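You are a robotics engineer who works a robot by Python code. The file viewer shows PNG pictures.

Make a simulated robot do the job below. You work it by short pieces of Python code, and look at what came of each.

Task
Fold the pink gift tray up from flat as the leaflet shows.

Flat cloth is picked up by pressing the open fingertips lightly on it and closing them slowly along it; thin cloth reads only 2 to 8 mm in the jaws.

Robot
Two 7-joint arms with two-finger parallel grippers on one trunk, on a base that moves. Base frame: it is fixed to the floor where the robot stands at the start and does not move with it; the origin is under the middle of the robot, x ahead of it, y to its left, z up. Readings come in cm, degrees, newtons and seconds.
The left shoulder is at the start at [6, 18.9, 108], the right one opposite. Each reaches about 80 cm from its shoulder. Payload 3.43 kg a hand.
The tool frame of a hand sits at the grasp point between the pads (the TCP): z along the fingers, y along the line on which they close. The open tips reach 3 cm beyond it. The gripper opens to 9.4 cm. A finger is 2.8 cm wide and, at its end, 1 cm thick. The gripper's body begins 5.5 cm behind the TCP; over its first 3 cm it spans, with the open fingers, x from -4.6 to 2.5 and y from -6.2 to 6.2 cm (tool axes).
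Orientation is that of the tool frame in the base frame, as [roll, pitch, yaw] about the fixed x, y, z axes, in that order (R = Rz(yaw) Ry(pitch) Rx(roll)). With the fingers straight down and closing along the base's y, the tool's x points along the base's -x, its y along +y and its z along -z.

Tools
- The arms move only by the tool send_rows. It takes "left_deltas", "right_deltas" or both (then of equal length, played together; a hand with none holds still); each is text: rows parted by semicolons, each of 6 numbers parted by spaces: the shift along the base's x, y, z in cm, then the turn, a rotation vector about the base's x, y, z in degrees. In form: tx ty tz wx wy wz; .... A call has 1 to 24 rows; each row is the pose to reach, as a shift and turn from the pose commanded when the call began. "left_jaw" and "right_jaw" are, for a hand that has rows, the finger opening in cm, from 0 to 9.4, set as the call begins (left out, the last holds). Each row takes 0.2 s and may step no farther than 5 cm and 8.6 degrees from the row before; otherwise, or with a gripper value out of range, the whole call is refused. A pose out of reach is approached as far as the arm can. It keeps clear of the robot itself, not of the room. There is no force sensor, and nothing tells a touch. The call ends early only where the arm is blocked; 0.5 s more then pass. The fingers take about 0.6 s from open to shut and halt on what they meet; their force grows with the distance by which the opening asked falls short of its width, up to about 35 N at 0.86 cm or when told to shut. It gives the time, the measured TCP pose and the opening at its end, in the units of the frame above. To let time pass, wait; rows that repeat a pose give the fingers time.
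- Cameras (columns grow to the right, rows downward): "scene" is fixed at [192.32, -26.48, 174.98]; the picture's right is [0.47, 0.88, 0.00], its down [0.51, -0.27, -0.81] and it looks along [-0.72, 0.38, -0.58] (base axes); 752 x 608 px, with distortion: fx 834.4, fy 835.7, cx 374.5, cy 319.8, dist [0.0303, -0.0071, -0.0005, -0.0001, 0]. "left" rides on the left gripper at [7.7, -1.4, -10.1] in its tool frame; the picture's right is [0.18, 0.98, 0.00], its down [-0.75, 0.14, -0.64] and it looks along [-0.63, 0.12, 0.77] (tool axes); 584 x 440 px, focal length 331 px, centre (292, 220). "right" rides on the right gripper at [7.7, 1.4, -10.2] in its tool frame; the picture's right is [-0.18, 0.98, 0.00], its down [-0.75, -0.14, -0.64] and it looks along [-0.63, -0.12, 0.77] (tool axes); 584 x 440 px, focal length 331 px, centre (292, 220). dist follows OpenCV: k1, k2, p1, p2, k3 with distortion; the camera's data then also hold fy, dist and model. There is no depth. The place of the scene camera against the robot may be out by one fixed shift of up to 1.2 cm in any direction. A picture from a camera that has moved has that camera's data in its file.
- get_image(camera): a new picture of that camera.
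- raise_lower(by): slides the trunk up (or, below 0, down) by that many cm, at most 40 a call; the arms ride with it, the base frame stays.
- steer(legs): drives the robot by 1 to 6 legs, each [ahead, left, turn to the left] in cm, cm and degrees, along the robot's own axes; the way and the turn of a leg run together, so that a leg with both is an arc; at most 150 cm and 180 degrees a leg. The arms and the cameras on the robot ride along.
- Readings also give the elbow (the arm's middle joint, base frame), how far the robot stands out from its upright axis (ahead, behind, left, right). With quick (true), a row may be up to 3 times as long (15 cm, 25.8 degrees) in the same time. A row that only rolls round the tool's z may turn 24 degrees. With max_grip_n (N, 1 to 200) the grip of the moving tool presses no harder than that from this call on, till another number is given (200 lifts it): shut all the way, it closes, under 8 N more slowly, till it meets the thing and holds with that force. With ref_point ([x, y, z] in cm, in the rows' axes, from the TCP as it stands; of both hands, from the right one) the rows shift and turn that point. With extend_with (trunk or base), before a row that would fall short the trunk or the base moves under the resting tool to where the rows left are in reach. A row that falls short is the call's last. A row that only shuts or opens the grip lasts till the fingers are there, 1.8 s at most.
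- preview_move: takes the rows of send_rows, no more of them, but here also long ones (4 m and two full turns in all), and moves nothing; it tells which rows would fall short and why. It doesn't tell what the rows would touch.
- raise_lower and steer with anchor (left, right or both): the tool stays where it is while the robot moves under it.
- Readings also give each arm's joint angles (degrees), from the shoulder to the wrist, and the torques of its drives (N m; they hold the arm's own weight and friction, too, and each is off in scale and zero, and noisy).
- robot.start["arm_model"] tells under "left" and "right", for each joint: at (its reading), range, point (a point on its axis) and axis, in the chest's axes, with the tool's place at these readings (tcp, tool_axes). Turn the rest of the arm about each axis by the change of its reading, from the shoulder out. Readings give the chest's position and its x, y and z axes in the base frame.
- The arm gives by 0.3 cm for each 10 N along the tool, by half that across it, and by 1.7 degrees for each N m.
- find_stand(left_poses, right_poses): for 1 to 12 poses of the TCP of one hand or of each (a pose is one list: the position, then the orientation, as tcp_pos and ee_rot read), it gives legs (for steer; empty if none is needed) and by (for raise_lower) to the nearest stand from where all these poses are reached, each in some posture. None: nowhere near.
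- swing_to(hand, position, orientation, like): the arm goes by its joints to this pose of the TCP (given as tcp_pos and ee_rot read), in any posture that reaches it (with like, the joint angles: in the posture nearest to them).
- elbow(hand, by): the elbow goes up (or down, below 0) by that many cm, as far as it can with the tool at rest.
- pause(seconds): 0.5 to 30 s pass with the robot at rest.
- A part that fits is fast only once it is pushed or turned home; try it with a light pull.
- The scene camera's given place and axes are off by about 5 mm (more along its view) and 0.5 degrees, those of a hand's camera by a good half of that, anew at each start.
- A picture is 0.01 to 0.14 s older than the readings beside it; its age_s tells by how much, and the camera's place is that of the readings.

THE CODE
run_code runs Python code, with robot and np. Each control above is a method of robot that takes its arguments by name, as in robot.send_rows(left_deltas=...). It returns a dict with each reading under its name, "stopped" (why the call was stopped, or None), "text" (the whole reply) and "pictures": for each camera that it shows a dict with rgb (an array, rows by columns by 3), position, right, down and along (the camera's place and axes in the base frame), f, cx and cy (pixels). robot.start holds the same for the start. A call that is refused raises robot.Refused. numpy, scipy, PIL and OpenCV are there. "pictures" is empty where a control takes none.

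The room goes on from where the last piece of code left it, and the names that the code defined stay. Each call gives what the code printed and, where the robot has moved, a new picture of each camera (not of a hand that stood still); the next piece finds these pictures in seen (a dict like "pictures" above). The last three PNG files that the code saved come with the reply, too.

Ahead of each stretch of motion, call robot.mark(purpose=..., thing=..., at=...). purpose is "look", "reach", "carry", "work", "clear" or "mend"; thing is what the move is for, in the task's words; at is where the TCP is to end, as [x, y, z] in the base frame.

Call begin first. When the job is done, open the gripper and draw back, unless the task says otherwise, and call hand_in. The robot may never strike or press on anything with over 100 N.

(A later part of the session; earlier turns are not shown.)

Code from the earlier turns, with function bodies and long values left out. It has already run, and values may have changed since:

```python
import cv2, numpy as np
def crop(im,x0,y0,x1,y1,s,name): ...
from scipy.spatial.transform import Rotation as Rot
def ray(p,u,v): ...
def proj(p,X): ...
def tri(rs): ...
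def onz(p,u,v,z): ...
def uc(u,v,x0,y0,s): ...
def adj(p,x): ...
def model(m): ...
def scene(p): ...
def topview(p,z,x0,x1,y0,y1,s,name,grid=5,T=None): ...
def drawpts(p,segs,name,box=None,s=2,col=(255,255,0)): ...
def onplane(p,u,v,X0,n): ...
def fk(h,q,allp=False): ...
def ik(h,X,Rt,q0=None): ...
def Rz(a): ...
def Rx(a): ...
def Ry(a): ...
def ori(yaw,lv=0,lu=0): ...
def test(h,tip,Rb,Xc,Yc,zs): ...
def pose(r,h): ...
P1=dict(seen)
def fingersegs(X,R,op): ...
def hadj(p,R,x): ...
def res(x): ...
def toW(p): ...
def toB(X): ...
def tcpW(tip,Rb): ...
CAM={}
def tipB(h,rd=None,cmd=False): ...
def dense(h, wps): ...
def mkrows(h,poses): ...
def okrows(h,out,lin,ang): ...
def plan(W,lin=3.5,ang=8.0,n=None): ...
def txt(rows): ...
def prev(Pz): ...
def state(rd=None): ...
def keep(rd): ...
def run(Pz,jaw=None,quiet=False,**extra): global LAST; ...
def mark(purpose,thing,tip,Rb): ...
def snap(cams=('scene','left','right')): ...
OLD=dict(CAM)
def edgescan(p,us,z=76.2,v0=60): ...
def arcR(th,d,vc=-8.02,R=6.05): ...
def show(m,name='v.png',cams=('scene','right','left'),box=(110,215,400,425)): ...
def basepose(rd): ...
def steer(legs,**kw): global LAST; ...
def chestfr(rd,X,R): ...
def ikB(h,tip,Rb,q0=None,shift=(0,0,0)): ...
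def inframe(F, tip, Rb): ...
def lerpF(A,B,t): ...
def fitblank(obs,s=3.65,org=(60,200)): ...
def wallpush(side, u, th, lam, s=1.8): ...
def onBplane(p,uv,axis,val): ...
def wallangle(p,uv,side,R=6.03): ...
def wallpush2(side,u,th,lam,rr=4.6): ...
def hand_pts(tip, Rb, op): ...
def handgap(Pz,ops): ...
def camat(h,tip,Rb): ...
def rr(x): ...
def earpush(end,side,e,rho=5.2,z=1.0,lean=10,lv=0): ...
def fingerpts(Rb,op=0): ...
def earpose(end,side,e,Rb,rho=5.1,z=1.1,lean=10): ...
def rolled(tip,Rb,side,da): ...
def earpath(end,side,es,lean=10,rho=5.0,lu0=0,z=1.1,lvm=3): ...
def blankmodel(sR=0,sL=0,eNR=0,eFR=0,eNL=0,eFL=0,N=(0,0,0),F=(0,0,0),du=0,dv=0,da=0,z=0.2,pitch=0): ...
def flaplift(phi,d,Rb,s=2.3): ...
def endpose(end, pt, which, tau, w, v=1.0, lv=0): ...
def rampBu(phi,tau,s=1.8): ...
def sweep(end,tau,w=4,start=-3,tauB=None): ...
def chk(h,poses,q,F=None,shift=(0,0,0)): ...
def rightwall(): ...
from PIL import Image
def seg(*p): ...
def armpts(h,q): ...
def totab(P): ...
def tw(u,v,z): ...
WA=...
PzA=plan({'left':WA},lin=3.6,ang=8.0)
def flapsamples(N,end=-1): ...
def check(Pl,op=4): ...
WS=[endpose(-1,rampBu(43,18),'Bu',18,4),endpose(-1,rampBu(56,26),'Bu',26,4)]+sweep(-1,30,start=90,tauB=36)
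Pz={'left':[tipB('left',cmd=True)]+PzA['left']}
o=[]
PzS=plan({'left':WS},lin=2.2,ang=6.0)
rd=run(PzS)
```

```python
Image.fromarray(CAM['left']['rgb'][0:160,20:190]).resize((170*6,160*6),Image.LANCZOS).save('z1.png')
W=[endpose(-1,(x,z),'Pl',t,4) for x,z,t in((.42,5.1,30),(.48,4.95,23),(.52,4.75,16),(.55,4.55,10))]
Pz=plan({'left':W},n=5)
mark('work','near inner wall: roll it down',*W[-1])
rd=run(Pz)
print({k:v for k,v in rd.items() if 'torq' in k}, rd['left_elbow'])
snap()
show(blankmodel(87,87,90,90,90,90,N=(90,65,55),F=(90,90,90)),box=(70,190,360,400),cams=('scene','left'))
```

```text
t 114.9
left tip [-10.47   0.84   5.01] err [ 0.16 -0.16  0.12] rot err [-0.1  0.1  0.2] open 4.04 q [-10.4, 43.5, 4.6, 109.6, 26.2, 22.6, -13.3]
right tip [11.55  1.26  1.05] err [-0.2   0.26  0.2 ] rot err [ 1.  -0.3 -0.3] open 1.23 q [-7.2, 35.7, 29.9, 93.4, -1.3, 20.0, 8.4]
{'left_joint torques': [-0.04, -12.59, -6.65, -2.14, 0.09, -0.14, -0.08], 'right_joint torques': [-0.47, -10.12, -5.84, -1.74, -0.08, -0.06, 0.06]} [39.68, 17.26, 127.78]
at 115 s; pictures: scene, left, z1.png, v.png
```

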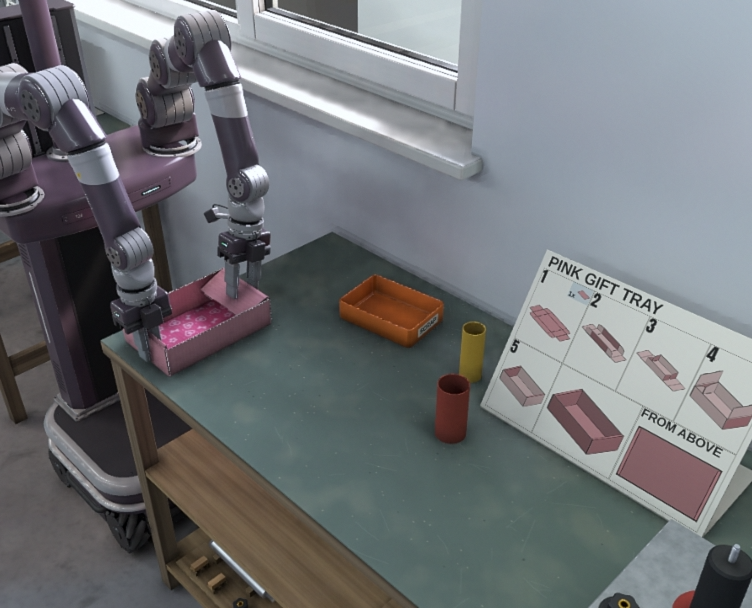

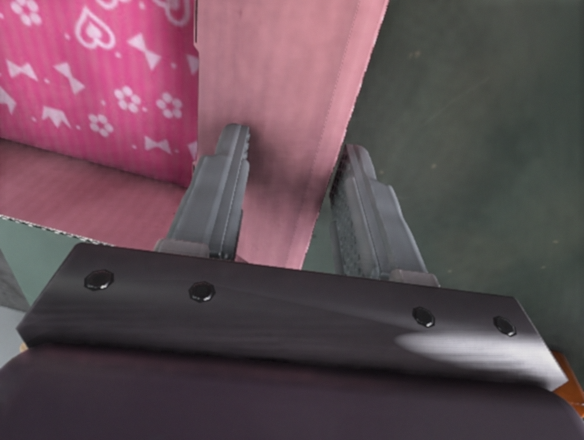

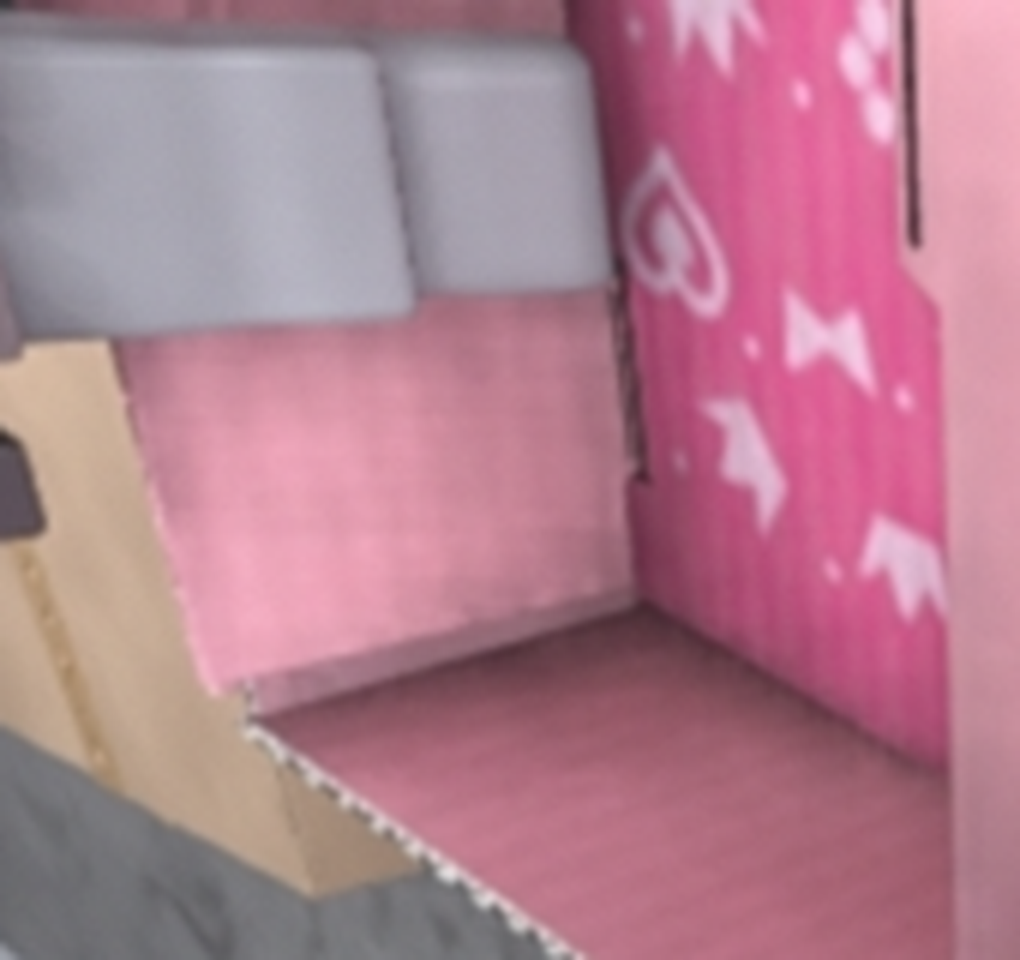

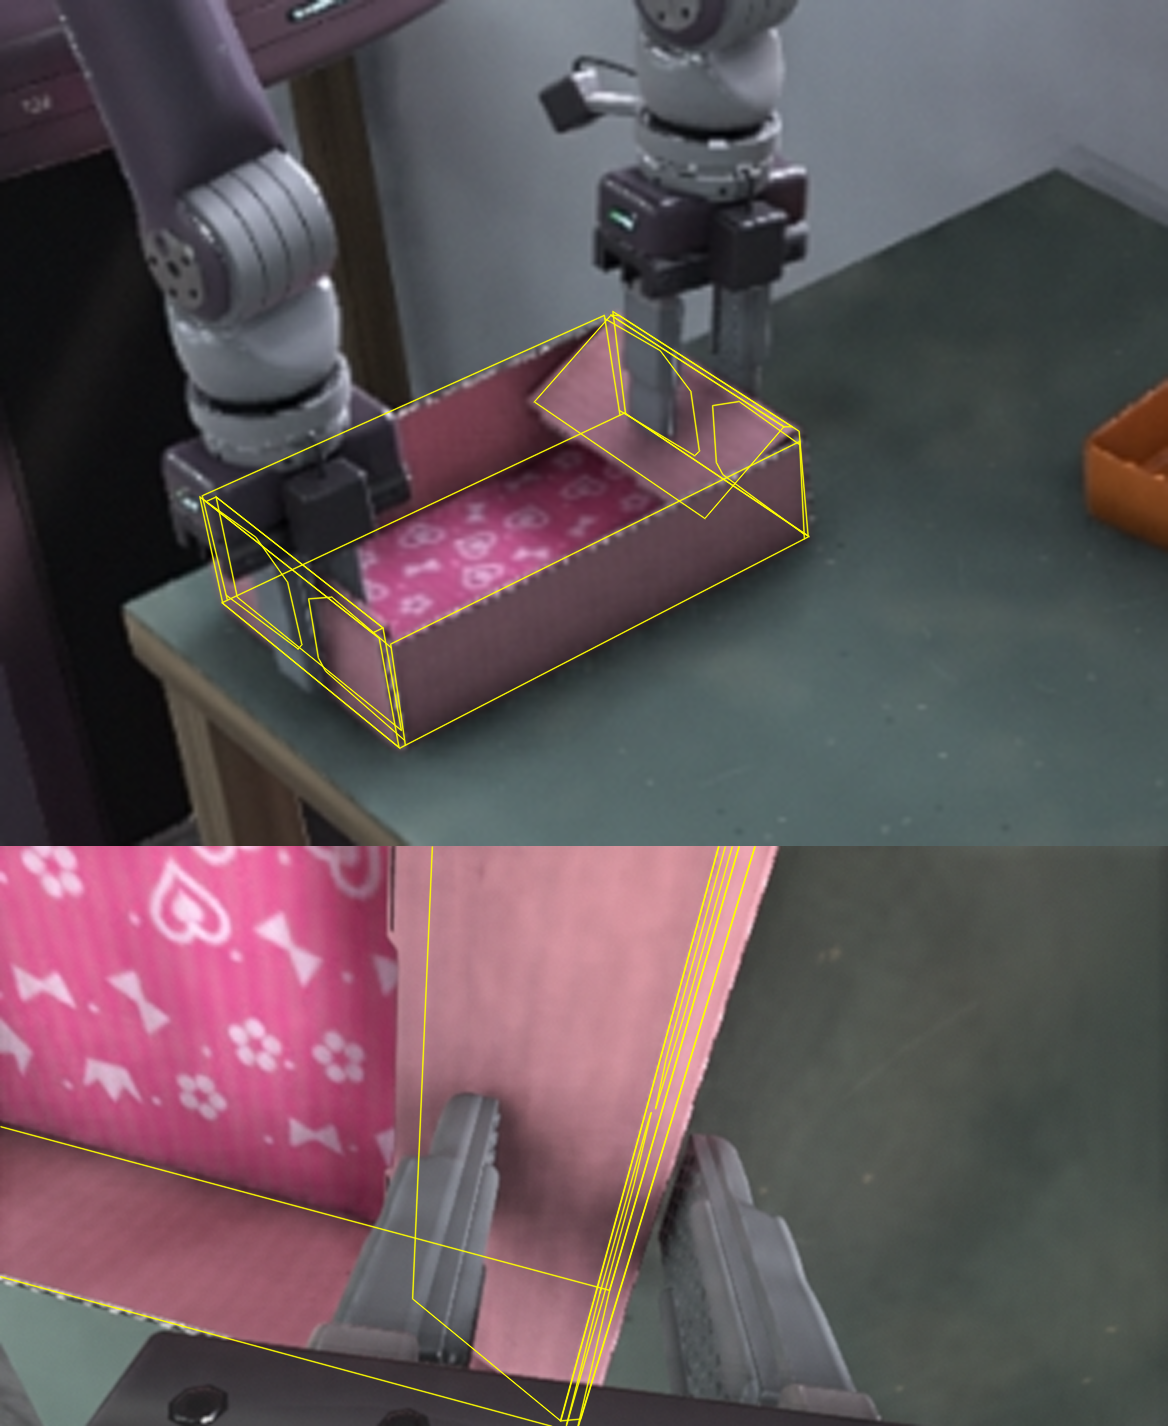

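```python
W=[endpose(-1,(x,z),'Pl',t,4) for x,z,t in((.62,4.2,4),(.68,3.6,0),(.8,2.6,0),(1.2,1.95,0))]
Pz=plan({'left':W},n=6)
mark('work','near inner wall: roll it down',*W[-1])
rd=run(Pz)
print({k:v for k,v in rd.items() if 'torq' in k}, rd['left_elbow'])
snap()
show(blankmodel(87,87,90,90,90,90,N=(90,90,62),F=(90,90,90),du=-0.2),box=(70,190,360,400),cams=('scene','left'))
```

```text
t 116.5
left tip [-10.94   1.01   2.1 ] err [0.31 0.01 0.15] rot err [-0.   0.1  0.1] open 4.05 q [-15.5, 48.7, 3.8, 107.3, -0.3, 20.1, 16.1]
right tip [11.55  1.26  1.05] err [-0.2   0.26  0.2 ] rot err [ 1.  -0.3 -0.3] open 1.23 q [-7.2, 35.6, 30.0, 93.5, -1.3, 19.9, 8.4]
{'left_joint torques': [0.46, -12.97, -7.09, -1.59, -0.21, 0.04, 0.03], 'right_joint torques': [0.11, -9.42, -5.68, -1.54, 0.04, -0.03, -0.01]} [41.5, 15.06, 125.89]
at 116 s; pictures: scene, left, v.png
```

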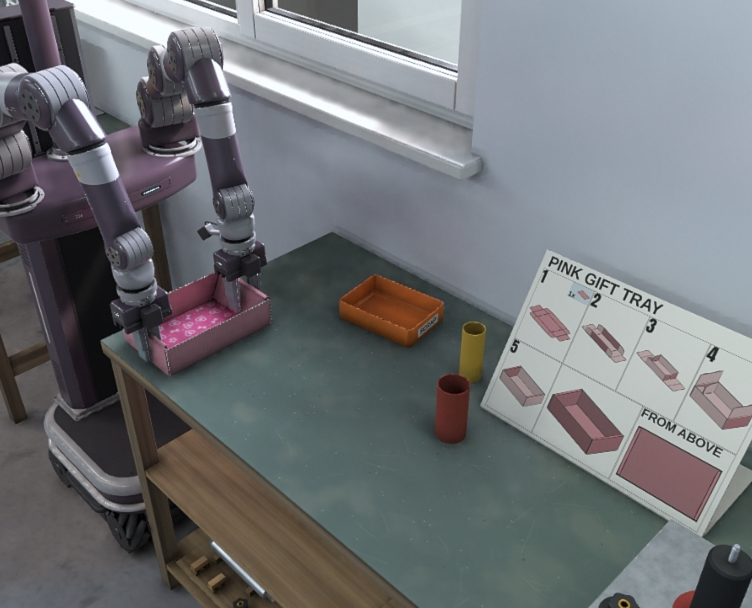

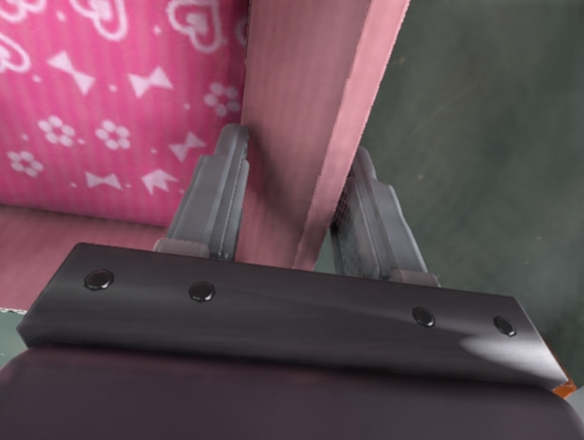

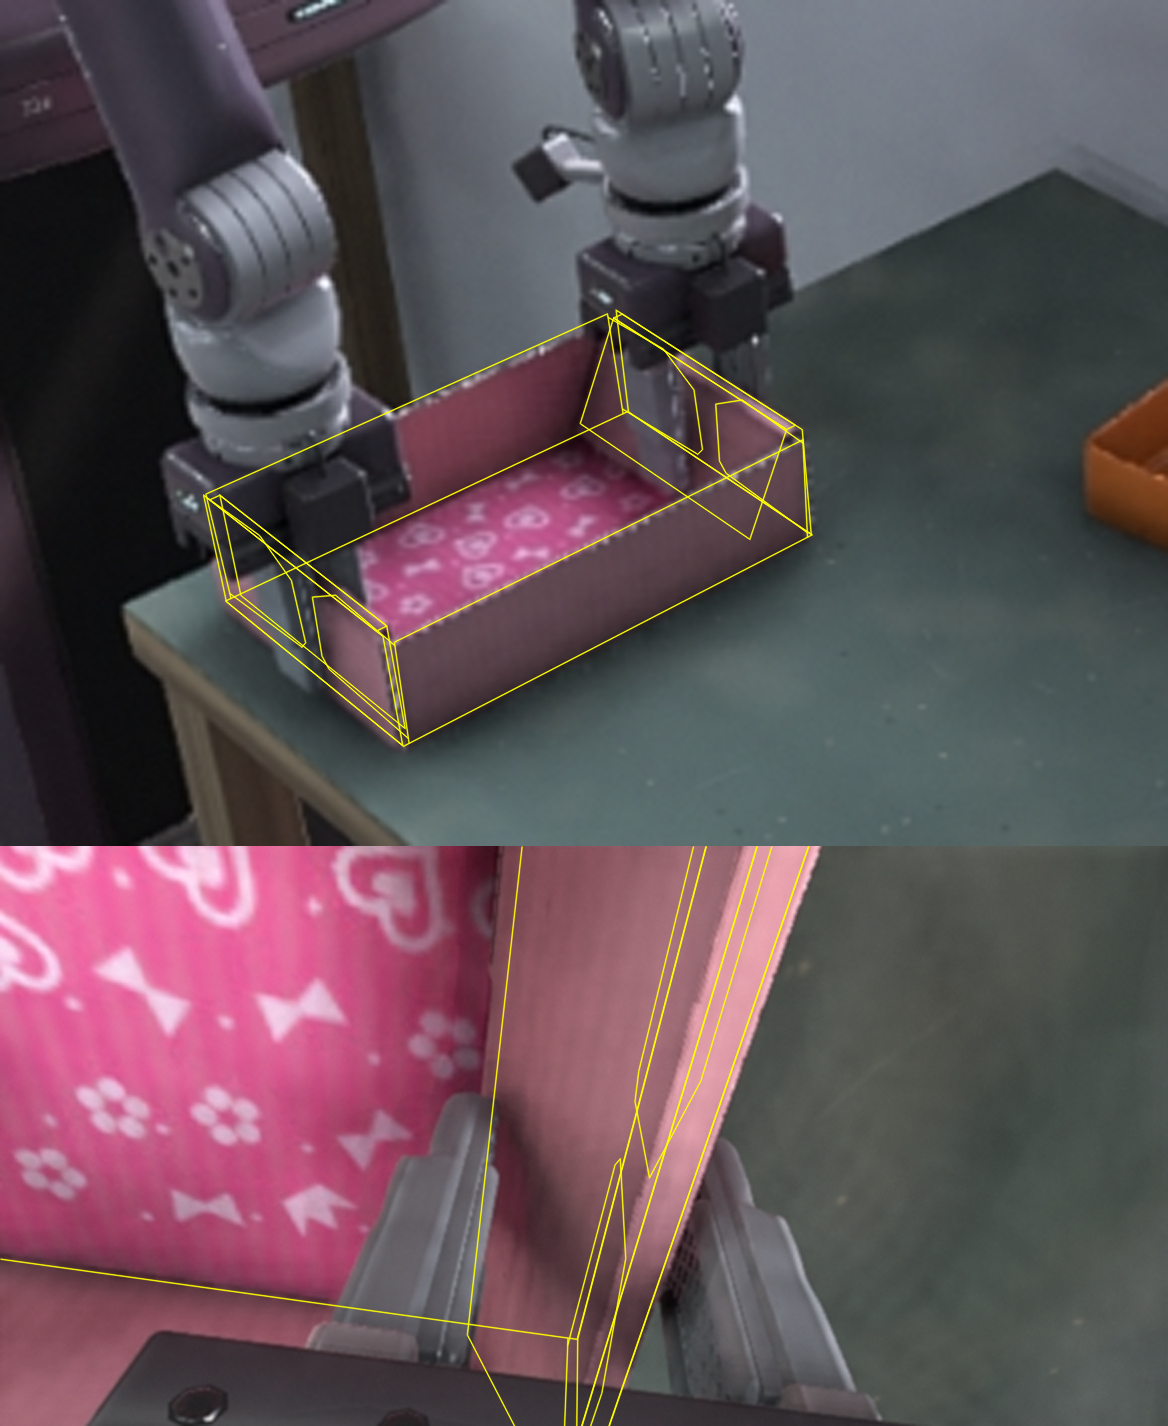

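```python
W=[(np.array([-12.05,1.0,1.25]),ori(90))]
Pz=plan({'left':W},n=3)
mark('work','near inner wall: press it out against the ears',*W[-1])
rd=run(Pz,jaw={'left':0},max_grip_n=7.5)
if not rd['stopped']:
    rd=run({'left':[(np.array([-12.05,1.0,z]),ori(90)) for z in(1.22,1.15,1.05)]},jaw={'left':0},max_grip_n=200)
print({k:v for k,v in rd.items() if 'torq' in k}, rd['left_elbow'])
snap()
show(None,box=(70,190,360,400),cams=('scene','left','right'))
Image.fromarray(CAM['left']['rgb'][0:220,230:400]).resize((170*5,220*5),Image.LANCZOS).save('z1.png')
```

```text
t 117.6
left tip [-11.68   1.02   1.67] err [0.37 0.02 0.42] rot err [ 0.2 -0.4 -0.1] open 2.99 q [-14.4, 49.1, 4.2, 107.3, 1.2, 19.0, 13.5]
right tip [11.54  1.14  0.99] err [-0.21  0.14  0.14] rot err [ 1.  -0.2 -0.3] open 1.23 q [-7.4, 35.8, 29.9, 93.3, -1.4, 20.1, 8.7]
t 118.4
left tip [-11.92   0.97   1.74] err [ 0.13 -0.03  0.69] rot err [ 0.5 -0.3 -0.2] open 1.33 q [-14.1, 48.9, 4.3, 107.5, 0.6, 18.9, 13.7]
right tip [11.56  1.11  0.98] err [-0.19  0.11  0.13] rot err [ 0.7 -0.2 -0.3] open 1.23 q [-7.3, 36.2, 29.7, 93.0, -1.2, 20.6, 8.4]
{'left_joint torques': [0.64, -6.86, -3.84, -1.41, -0.12, -0.15, 0.03], 'right_joint torques': [1.6, -9.95, -5.68, -1.08, -0.34, 0.48, -0.09]} [41.29, 15.54, 125.44]
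at 118 s; pictures: scene, left, z1.png
```

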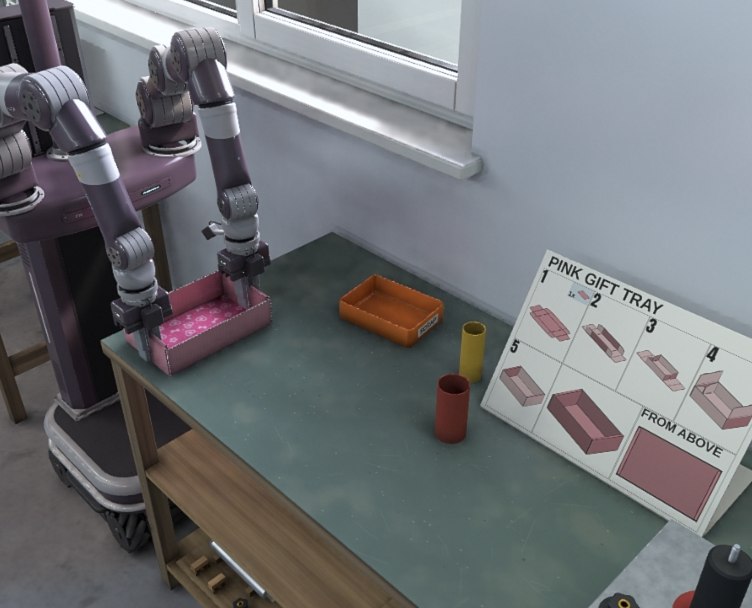

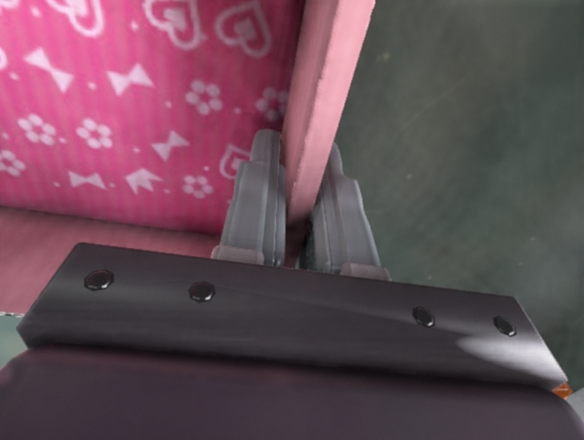

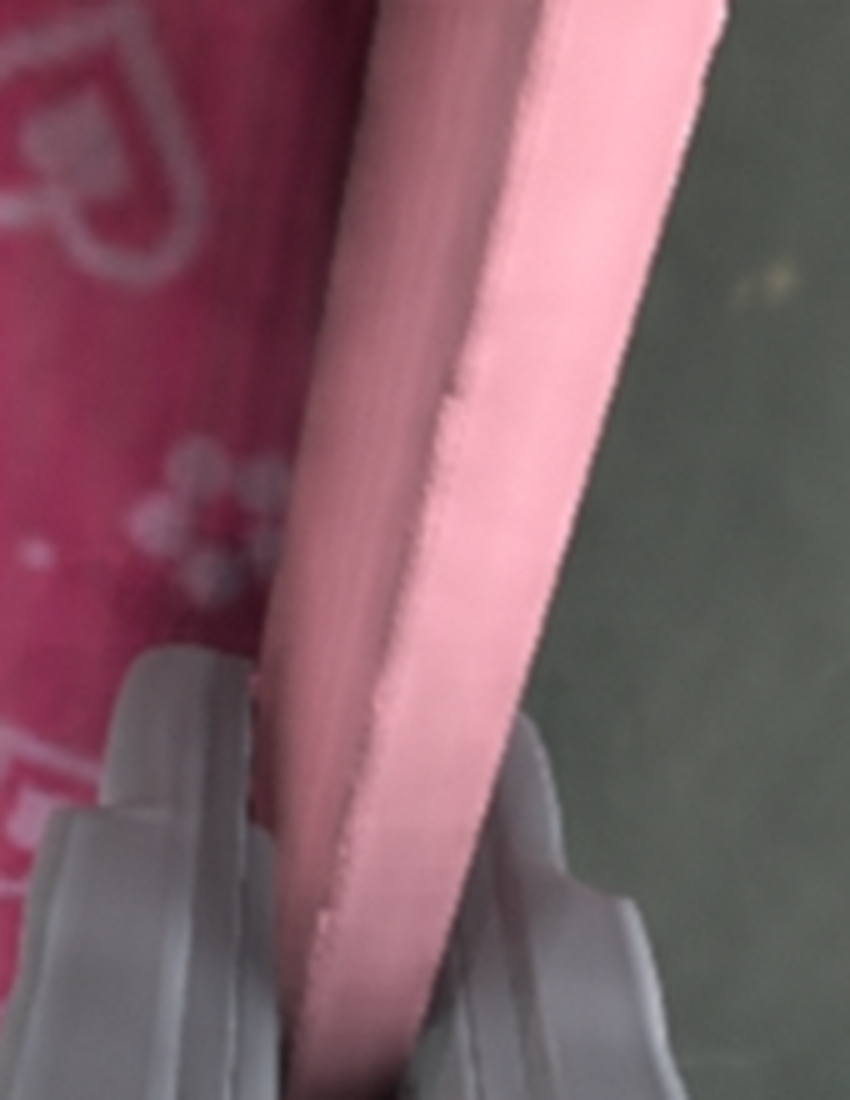

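```python
Pz={'left':[(np.array([-12.05,1.0,z]),ori(90)) for z in(1.5,1.85)]}
mark('work','near inner wall: press it out against the ears',*Pz['left'][-1])
rd=run(Pz)
print({k:v for k,v in rd.items() if 'torq' in k}, rd['left_elbow'])
snap()
show(None,box=(70,190,360,400),cams=('scene','left','right'))
Image.fromarray(CAM['left']['rgb'][0:220,230:400]).resize((170*5,220*5),Image.LANCZOS).save('z1.png')
```

```text
t 119.1
left tip [-11.93   0.88   1.82] err [ 0.12 -0.12 -0.03] rot err [0.3 0.3 0. ] open 1.28 q [-14.4, 48.4, 4.4, 107.7, -1.2, 19.0, 15.7]
right tip [11.53  1.17  1.06] err [-0.22  0.17  0.21] rot err [ 0.5 -0.2 -0.2] open 1.23 q [-7.1, 35.8, 29.8, 93.3, -0.7, 20.4, 7.7]
{'left_joint torques': [-0.28, -14.34, -8.42, -2.58, 0.14, 0.11, -0.09], 'right_joint torques': [1.05, -9.61, -6.3, -1.92, -0.18, 0.33, -0.01]} [41.4, 15.54, 125.96]
at 119 s; pictures: scene, z1.png
```

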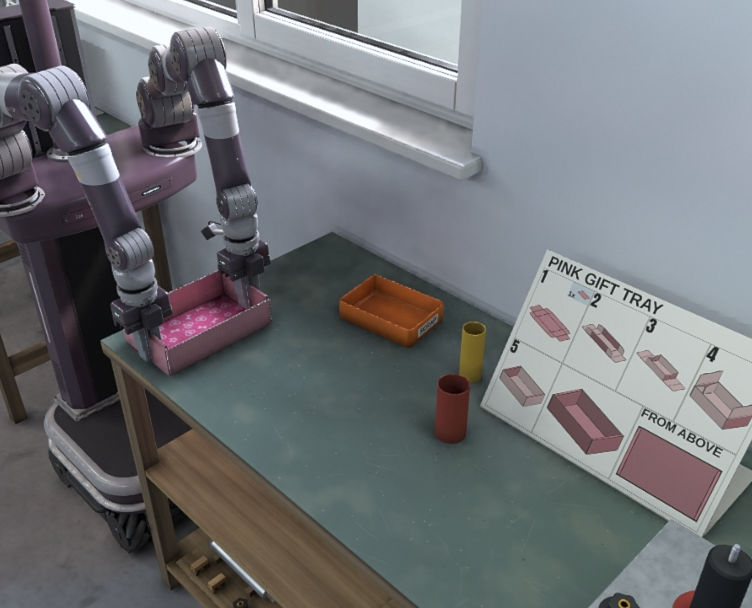

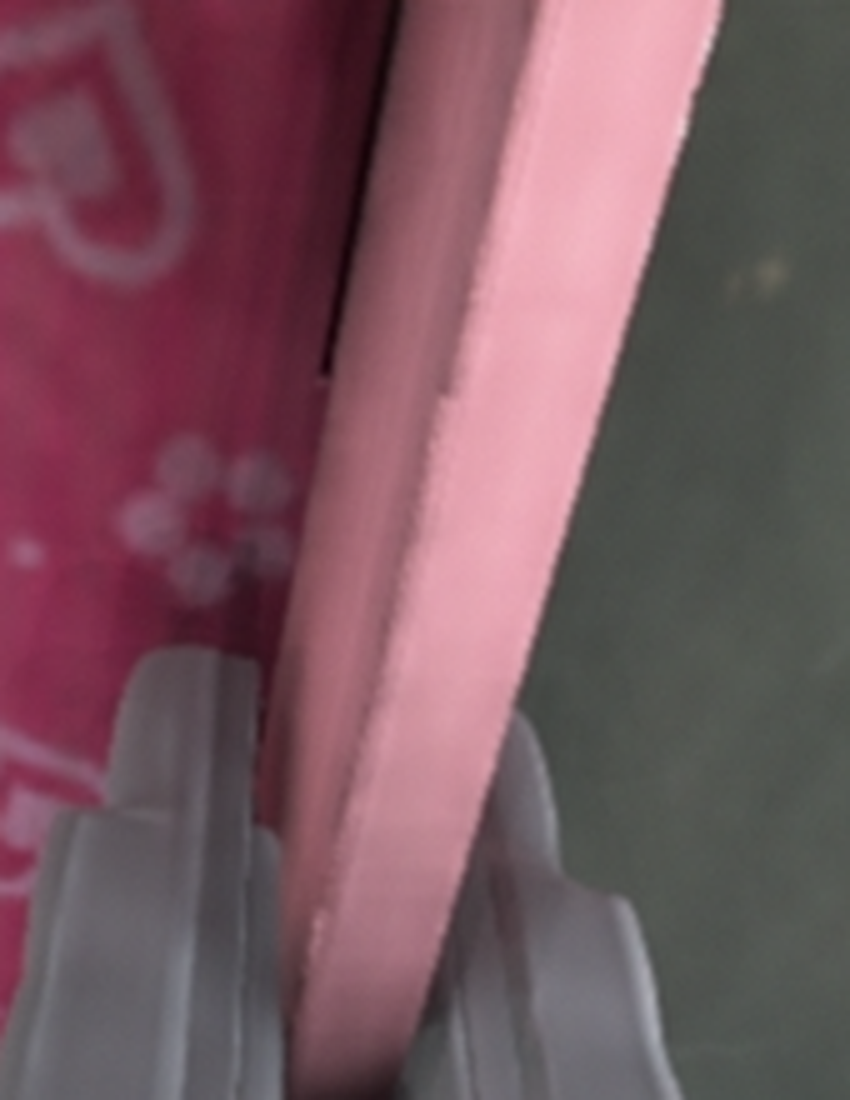

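```python
Pz={'left':[(np.array([-12.0,1.0,z]),ori(90)) for z in(1.5,1.2)],'right':[(np.array([11.65,1.05,z]),ori(90)) for z in(0.68,0.55)]}
mark('work','both inner walls: press them down into their slots',*Pz['left'][-1])
rd=run(Pz)
print({k:v for k,v in rd.items() if 'torq' in k})
snap();Z0={c:CAM[c]['rgb'].copy() for c in('left','right')}
if not rd['stopped']:
    Pz={'left':[(np.array([-12.0,1.0,1.2]),ori(90))],'right':[(np.array([11.65,1.05,0.55]),ori(90))]}
    mark('clear','end walls: let go',*Pz['left'][-1])
    rd=run(Pz,jaw={'left':2.8,'right':2.8})
snap()
show(None,box=(70,190,360,400),cams=('scene','left','right'))
def Z(im,b,k=4): return np.array(Image.fromarray(im[b[1]:b[3],b[0]:b[2]]).resize(((b[2]-b[0])*k,(b[3]-b[1])*k),Image.LANCZOS))
Image.fromarray(np.vstack([np.hstack([Z(Z0['left'],(230,0,400,160)),Z(CAM['left']['rgb'],(230,0,400,160))]),np.hstack([Z(Z0['right'],(190,0,360,160)),Z(CAM['right']['rgb'],(190,0,360,160))])])).save('z1.png')
```

```text
t 119.7
left tip [-11.88   0.93   1.76] err [ 0.12 -0.07  0.56] rot err [ 0.3  0.3 -0.1] open 1.28 q [-14.3, 48.9, 4.4, 107.3, -1.0, 19.1, 15.4]
right tip [11.53  1.16  1.06] err [-0.12  0.11  0.51] rot err [ 0.4 -0.3 -0.2] open 1.23 q [-7.3, 36.3, 29.7, 92.8, -1.1, 20.7, 8.2]
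{'left_joint torques': [-1.25, -8.84, -4.72, -1.34, 0.32, 0.3, 0.0], 'right_joint torques': [-1.59, -7.63, -4.35, -1.4, 0.24, -0.54, 0.0]}
t 121.3
left tip [-11.99   0.78   1.12] err [ 0.01 -0.22 -0.08] rot err [-0.  -0.1 -0.2] open 2.79 q [-14.0, 49.2, 4.7, 107.4, 0.4, 18.5, 13.8]
right tip [11.71  1.11  0.36] err [ 0.06  0.06 -0.19] rot err [ 0.4 -0.2 -0.2] open 2.85 q [-7.1, 36.7, 30.1, 92.8, -1.0, 19.9, 7.9]
at 121 s; pictures: scene, right, left, z1.png
```

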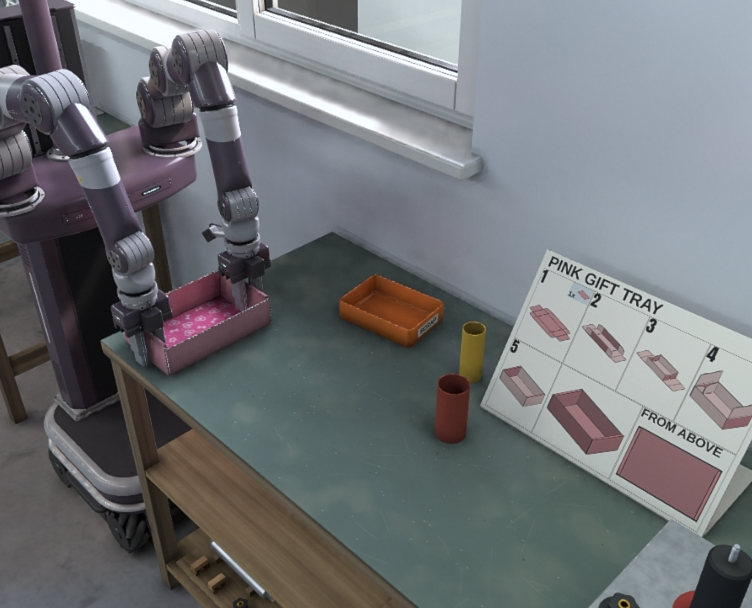

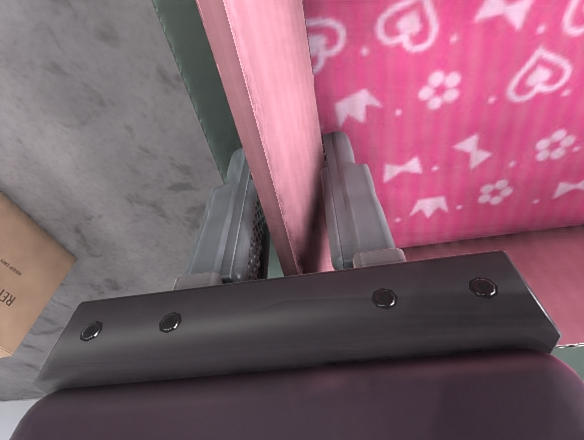

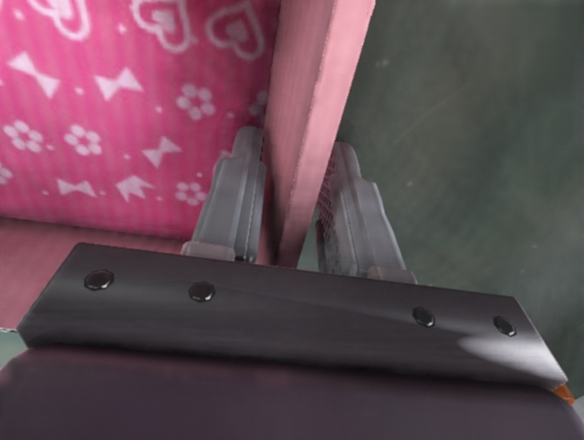

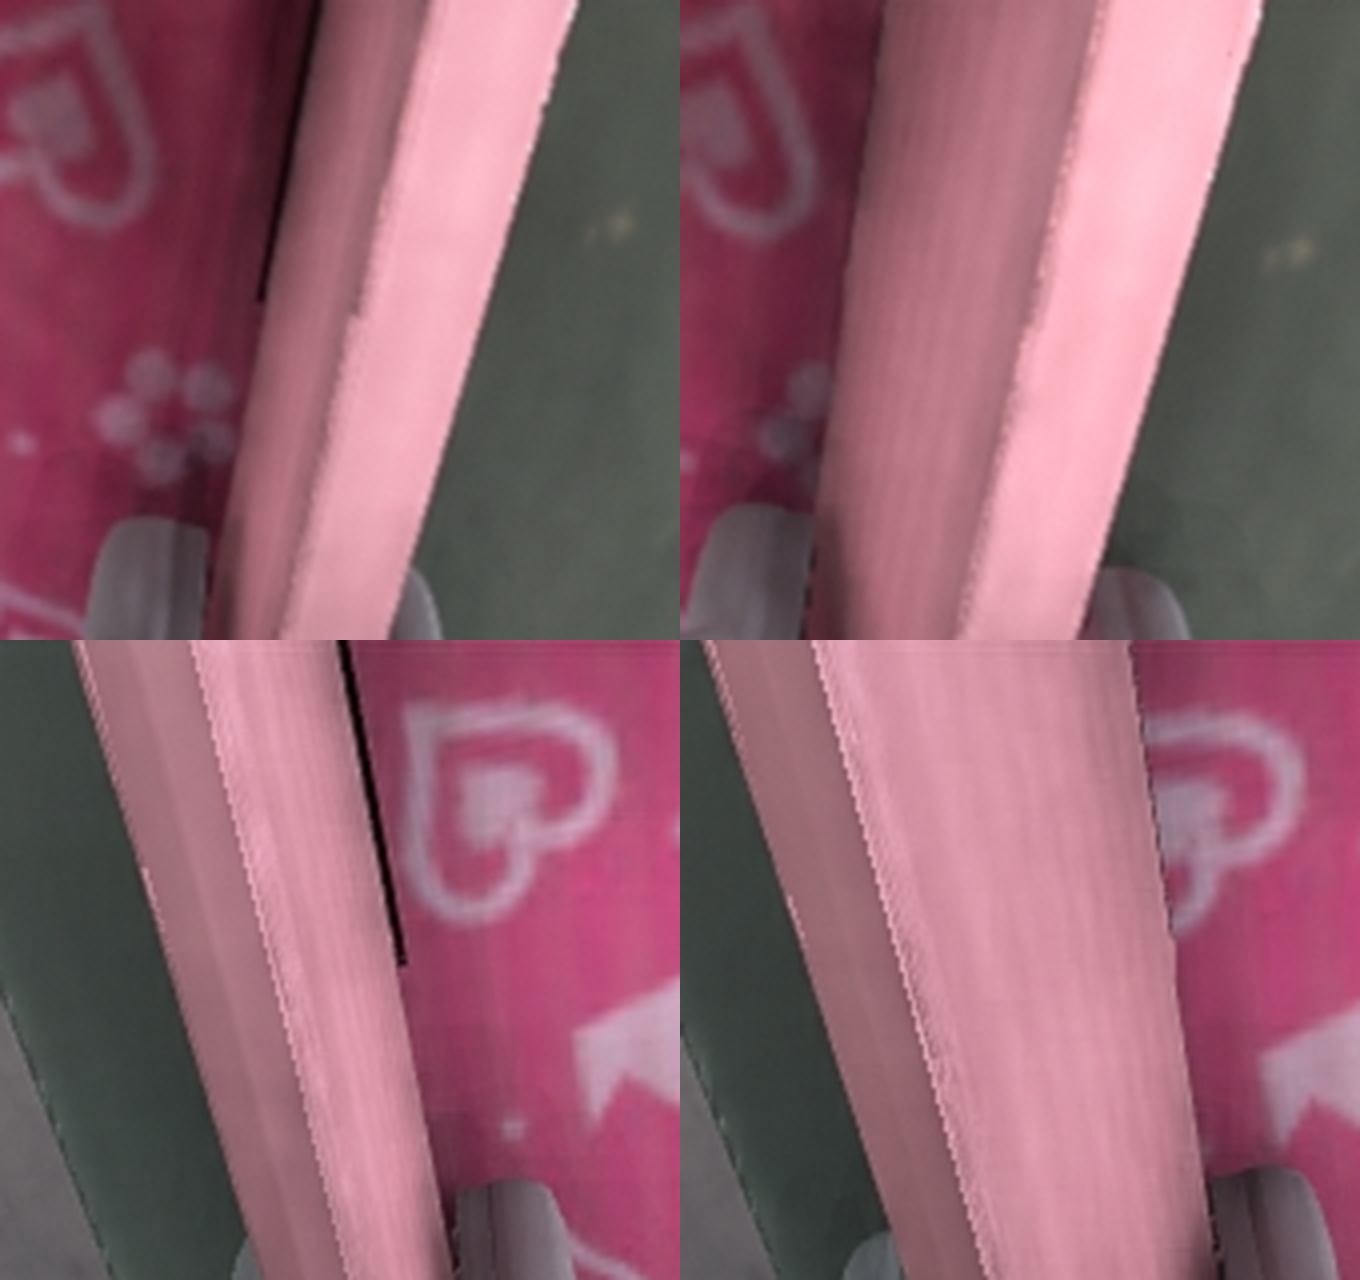

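```python
import glob,os
print(sorted(glob.glob('*.png')+glob.glob('/tmp/*.png'),key=os.path.getmtime))
def findimgs():
    out=[]
    for k,v in list(globals().items()):
        if isinstance(v,dict):
            if 'rgb' in v: out.append((k,v['rgb'].shape,np.round(v['position'],1)))
            else:
                for k2,v2 in v.items():
                    if isinstance(v2,dict) and 'rgb' in v2: out.append((k+'.'+str(k2),v2['rgb'].shape,np.round(v2['position'],1)))
                    if k2=='pictures' and isinstance(v2,dict):
                        for k3,v3 in v2.items(): out.append((k+'.pictures.'+k3,v3['rgb'].shape,np.round(v3['position'],1)))
        elif isinstance(v,list) and len(v) and isinstance(v[0],dict): out.append((k,'list',len(v)))
    return out
for o in findimgs(): print(o)
```

```text
['blank.png', 'leaf.png', 'l.png', 'r.png', 'top.png', 'rob.png', 'fing.png', 'f.png', 'v0.png', 'f2.png', '/tmp/now_scene.png', '/tmp/now_left.png', '/tmp/now_right.png', 'z2.png', 'v.png', 'z1.png']
('seen.scene', (608, 752, 3), array([192.3, -26.5, 175. ]))
('seen.right', (440, 584, 3), array([52.8, -7.2, 89.7]))
('seen.left', (440, 584, 3), array([46.8, 12.6, 90.4]))
('S.pictures.scene', (608, 752, 3), array([192.3, -26.5, 175. ]))
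('S.pictures.right', (440, 584, 3), array([ 26. ,  -7.4, 116.3]))
('S.pictures.left', (440, 584, 3), array([ 28.8,  24.1, 115.3]))
('P0.scene', (608, 752, 3), array([192.3, -26.5, 175. ]))
('P0.right', (440, 584, 3), array([ 26. ,  -7.4, 116.3]))
('P0.left', (440, 584, 3), array([ 28.8,  24.1, 115.3]))
('cs', (608, 752, 3), array([192.2, -27.7, 175.6]))
('P1.scene', (608, 752, 3), array([192.3, -26.5, 175. ]))
('P1.right', (440, 584, 3), array([ 43.9,  -1.6, 116.2]))
('P1.left', (440, 584, 3), array([ 35. ,  28.7, 115.3]))
('CAM.scene', (608, 752, 3), array([192.2, -27.7, 175.6]))
('CAM.left', (440, 584, 3), array([47.1, 12.9, 90.2]))
('CAM.right', (440, 584, 3), array([52.9, -7.3, 89.5]))
('OLD.scene', (608, 752, 3), array([192.2, -27.7, 175.6]))
('OLD.left', (440, 584, 3), array([55.8, 23.5, 88.6]))
('OLD.right', (440, 584, 3), array([ 68.5, -10. ,  91.1]))
at 121 s; pictures: none, as the robot has not moved
```

```python
Image.fromarray(np.vstack([np.hstack([P1['right']['rgb'],P1['left']['rgb']]),np.hstack([OLD['right']['rgb'],OLD['left']['rgb']])])).save('z1.png')
```

```text
at 121 s; pictures: z1.png
```

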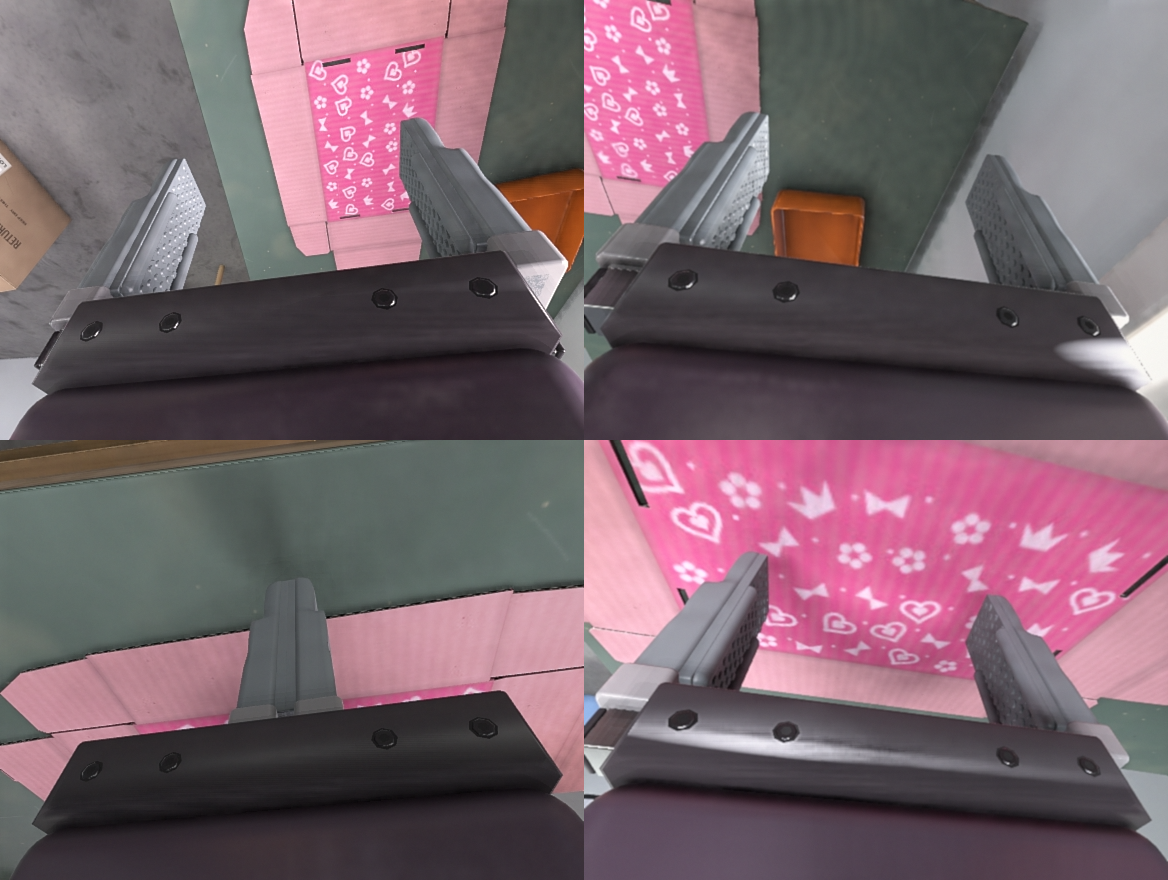

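View /tmp/now_right.png

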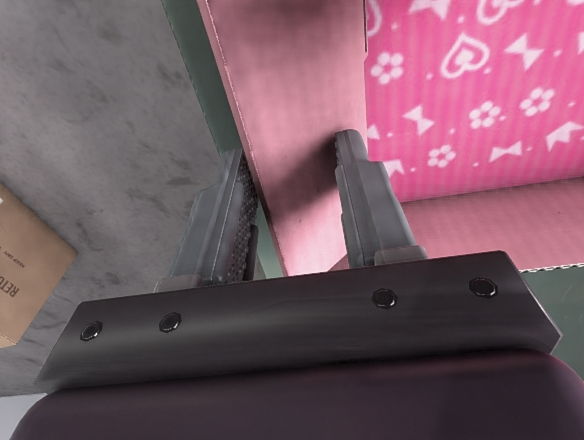

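```python
p=OLD['left']
c=np.array(p['position']);
# rectify the floor plane
n=np.array([0,0,1.]);
q0=onz(p,57,64,76.2);q1=onz(p,30,5,76.2);print(q0,q1)
d=(q1-q0)/np.linalg.norm(q1-q0);e=np.cross(n,d)
S_=100
gx,gy=np.meshgrid(np.arange(-2.5,2.5,1/S_),np.arange(-3,4,1/S_))
Pw=q0+gx[...,None]*e+gy[...,None]*d
uv=proj(p,Pw.reshape(-1,3)).reshape(*gx.shape,2).astype(np.float32)
im=cv2.remap(p['rgb'],uv[...,0],uv[...,1],cv2.INTER_CUBIC)
a=Image.fromarray(p['rgb'][0:140,0:140]).resize((700,700),Image.LANCZOS)
Image.fromarray(np.hstack([im,np.array(a)])).save('z1.png')
row=im[400:450].mean(0)
for i in range(150,350,5): print(round(gx[0,i],2),row[i].round())
```

```text
[50.94 10.97 76.2 ] [50.09 13.14 76.2 ]
-1.0 [250. 172. 209.]
-0.95 [249. 172. 209.]
-0.9 [250. 174. 210.]
-0.85 [250. 175. 210.]
-0.8 [249. 174. 208.]
-0.75 [248. 172. 206.]
-0.7 [244. 167. 200.]
-0.65 [242. 160. 194.]
-0.6 [240. 152. 187.]
-0.55 [238. 142. 179.]
-0.5 [237. 134. 172.]
-0.45 [240. 131. 171.]
-0.4 [242. 134. 173.]
-0.35 [222. 130. 162.]
-0.3 [142.  86. 105.]
-0.25 [76. 57. 62.]
-0.2 [62. 63. 60.]
-0.15 [59. 65. 61.]
-0.1 [58. 64. 60.]
-0.05 [52. 53. 51.]
-0.0 [35. 28. 28.]
0.05 [37. 15. 21.]
0.1 [98. 49. 67.]
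0.15 [191. 110. 141.]
0.2 [230. 129. 167.]
0.25 [226. 118. 158.]
0.3 [222. 113. 153.]
0.35 [221. 112. 150.]
0.4 [219. 111. 147.]
0.45 [214. 111. 144.]
0.5 [209. 118. 145.]
0.55 [207. 132. 152.]
0.6 [208. 143. 158.]
0.65 [208. 149. 161.]
0.7 [210. 151. 163.]
0.75 [212. 153. 164.]
0.8 [214. 154. 166.]
0.85 [215. 156. 167.]
0.9 [218. 158. 169.]
0.95 [221. 160. 172.]
at 121 s; pictures: z1.png
```

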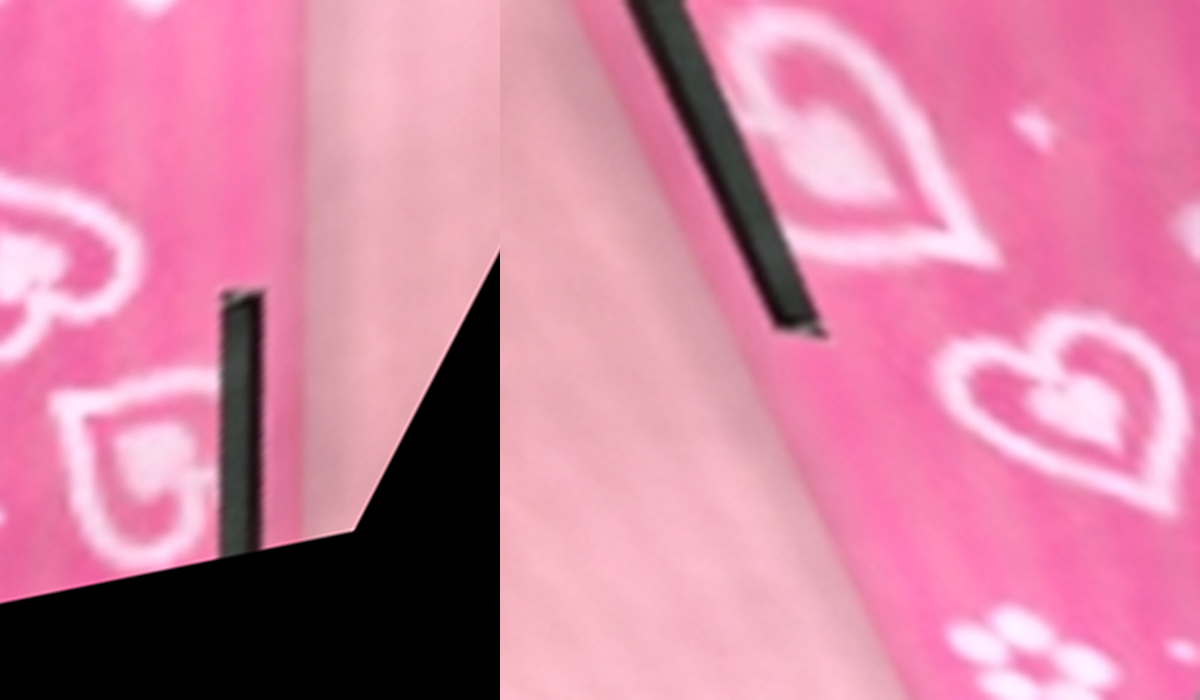

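```python
cq=camat('left',np.array([-10.74,1.03,6.35]),Rot.from_rotvec(np.radians([0,.2,.3])).as_matrix()@ori(90,0,-36))
f=lambda x,y:(20+(x+.5)/6-.5,(y+.5)/6-.5)
for nm,xy,u in(('inner top corner',(218,692),11.2),('inner top near finger',(112,345),11.2),('side wall top',(252,722),11.5),('floor corner',(640,603),11.5),('inner foot corner',(630,572),11.2),('foot near slot end',(624,490),11.2),('tab line',(626,400),11.2),('slot line',(640,400),11.1),('fingertip',(612,285),10.0)):
    print(nm,onBplane(cq,f(*xy),0,u))
acc=np.mean([robot.get_image(camera='scene')['pictures']['scene']['rgb'].astype(float) for i in range(8)],0)
g=(255*(acc/255)**0.7).astype(np.uint8)
A=Image.fromarray(g[285:380,105:185]).resize((80*9,95*9),Image.BICUBIC)
B=Image.fromarray(g[240:335,205:285]).resize((80*9,95*9),Image.BICUBIC)
Image.fromarray(np.hstack([A,B])).save('z1.png')
Image.fromarray(np.hstack([Z(CAM['left']['rgb'],(230,0,400,280),4),Z(CAM['right']['rgb'],(180,0,350,280),4)])).save('z2.png')
```

```text
inner top corner [11.2   7.65  6.52]
inner top near finger [11.2   3.28  6.65]
side wall top [11.5   8.31  6.08]
floor corner [11.5   7.71  0.22]
inner foot corner [11.2   7.06  0.5 ]
foot near slot end [11.2   5.84  0.43]
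tab line [11.2   4.58  0.23]
slot line [11.1   4.56  0.07]
fingertip [10.    2.63  0.96]
at 121 s; pictures: z1.png, z2.png
```

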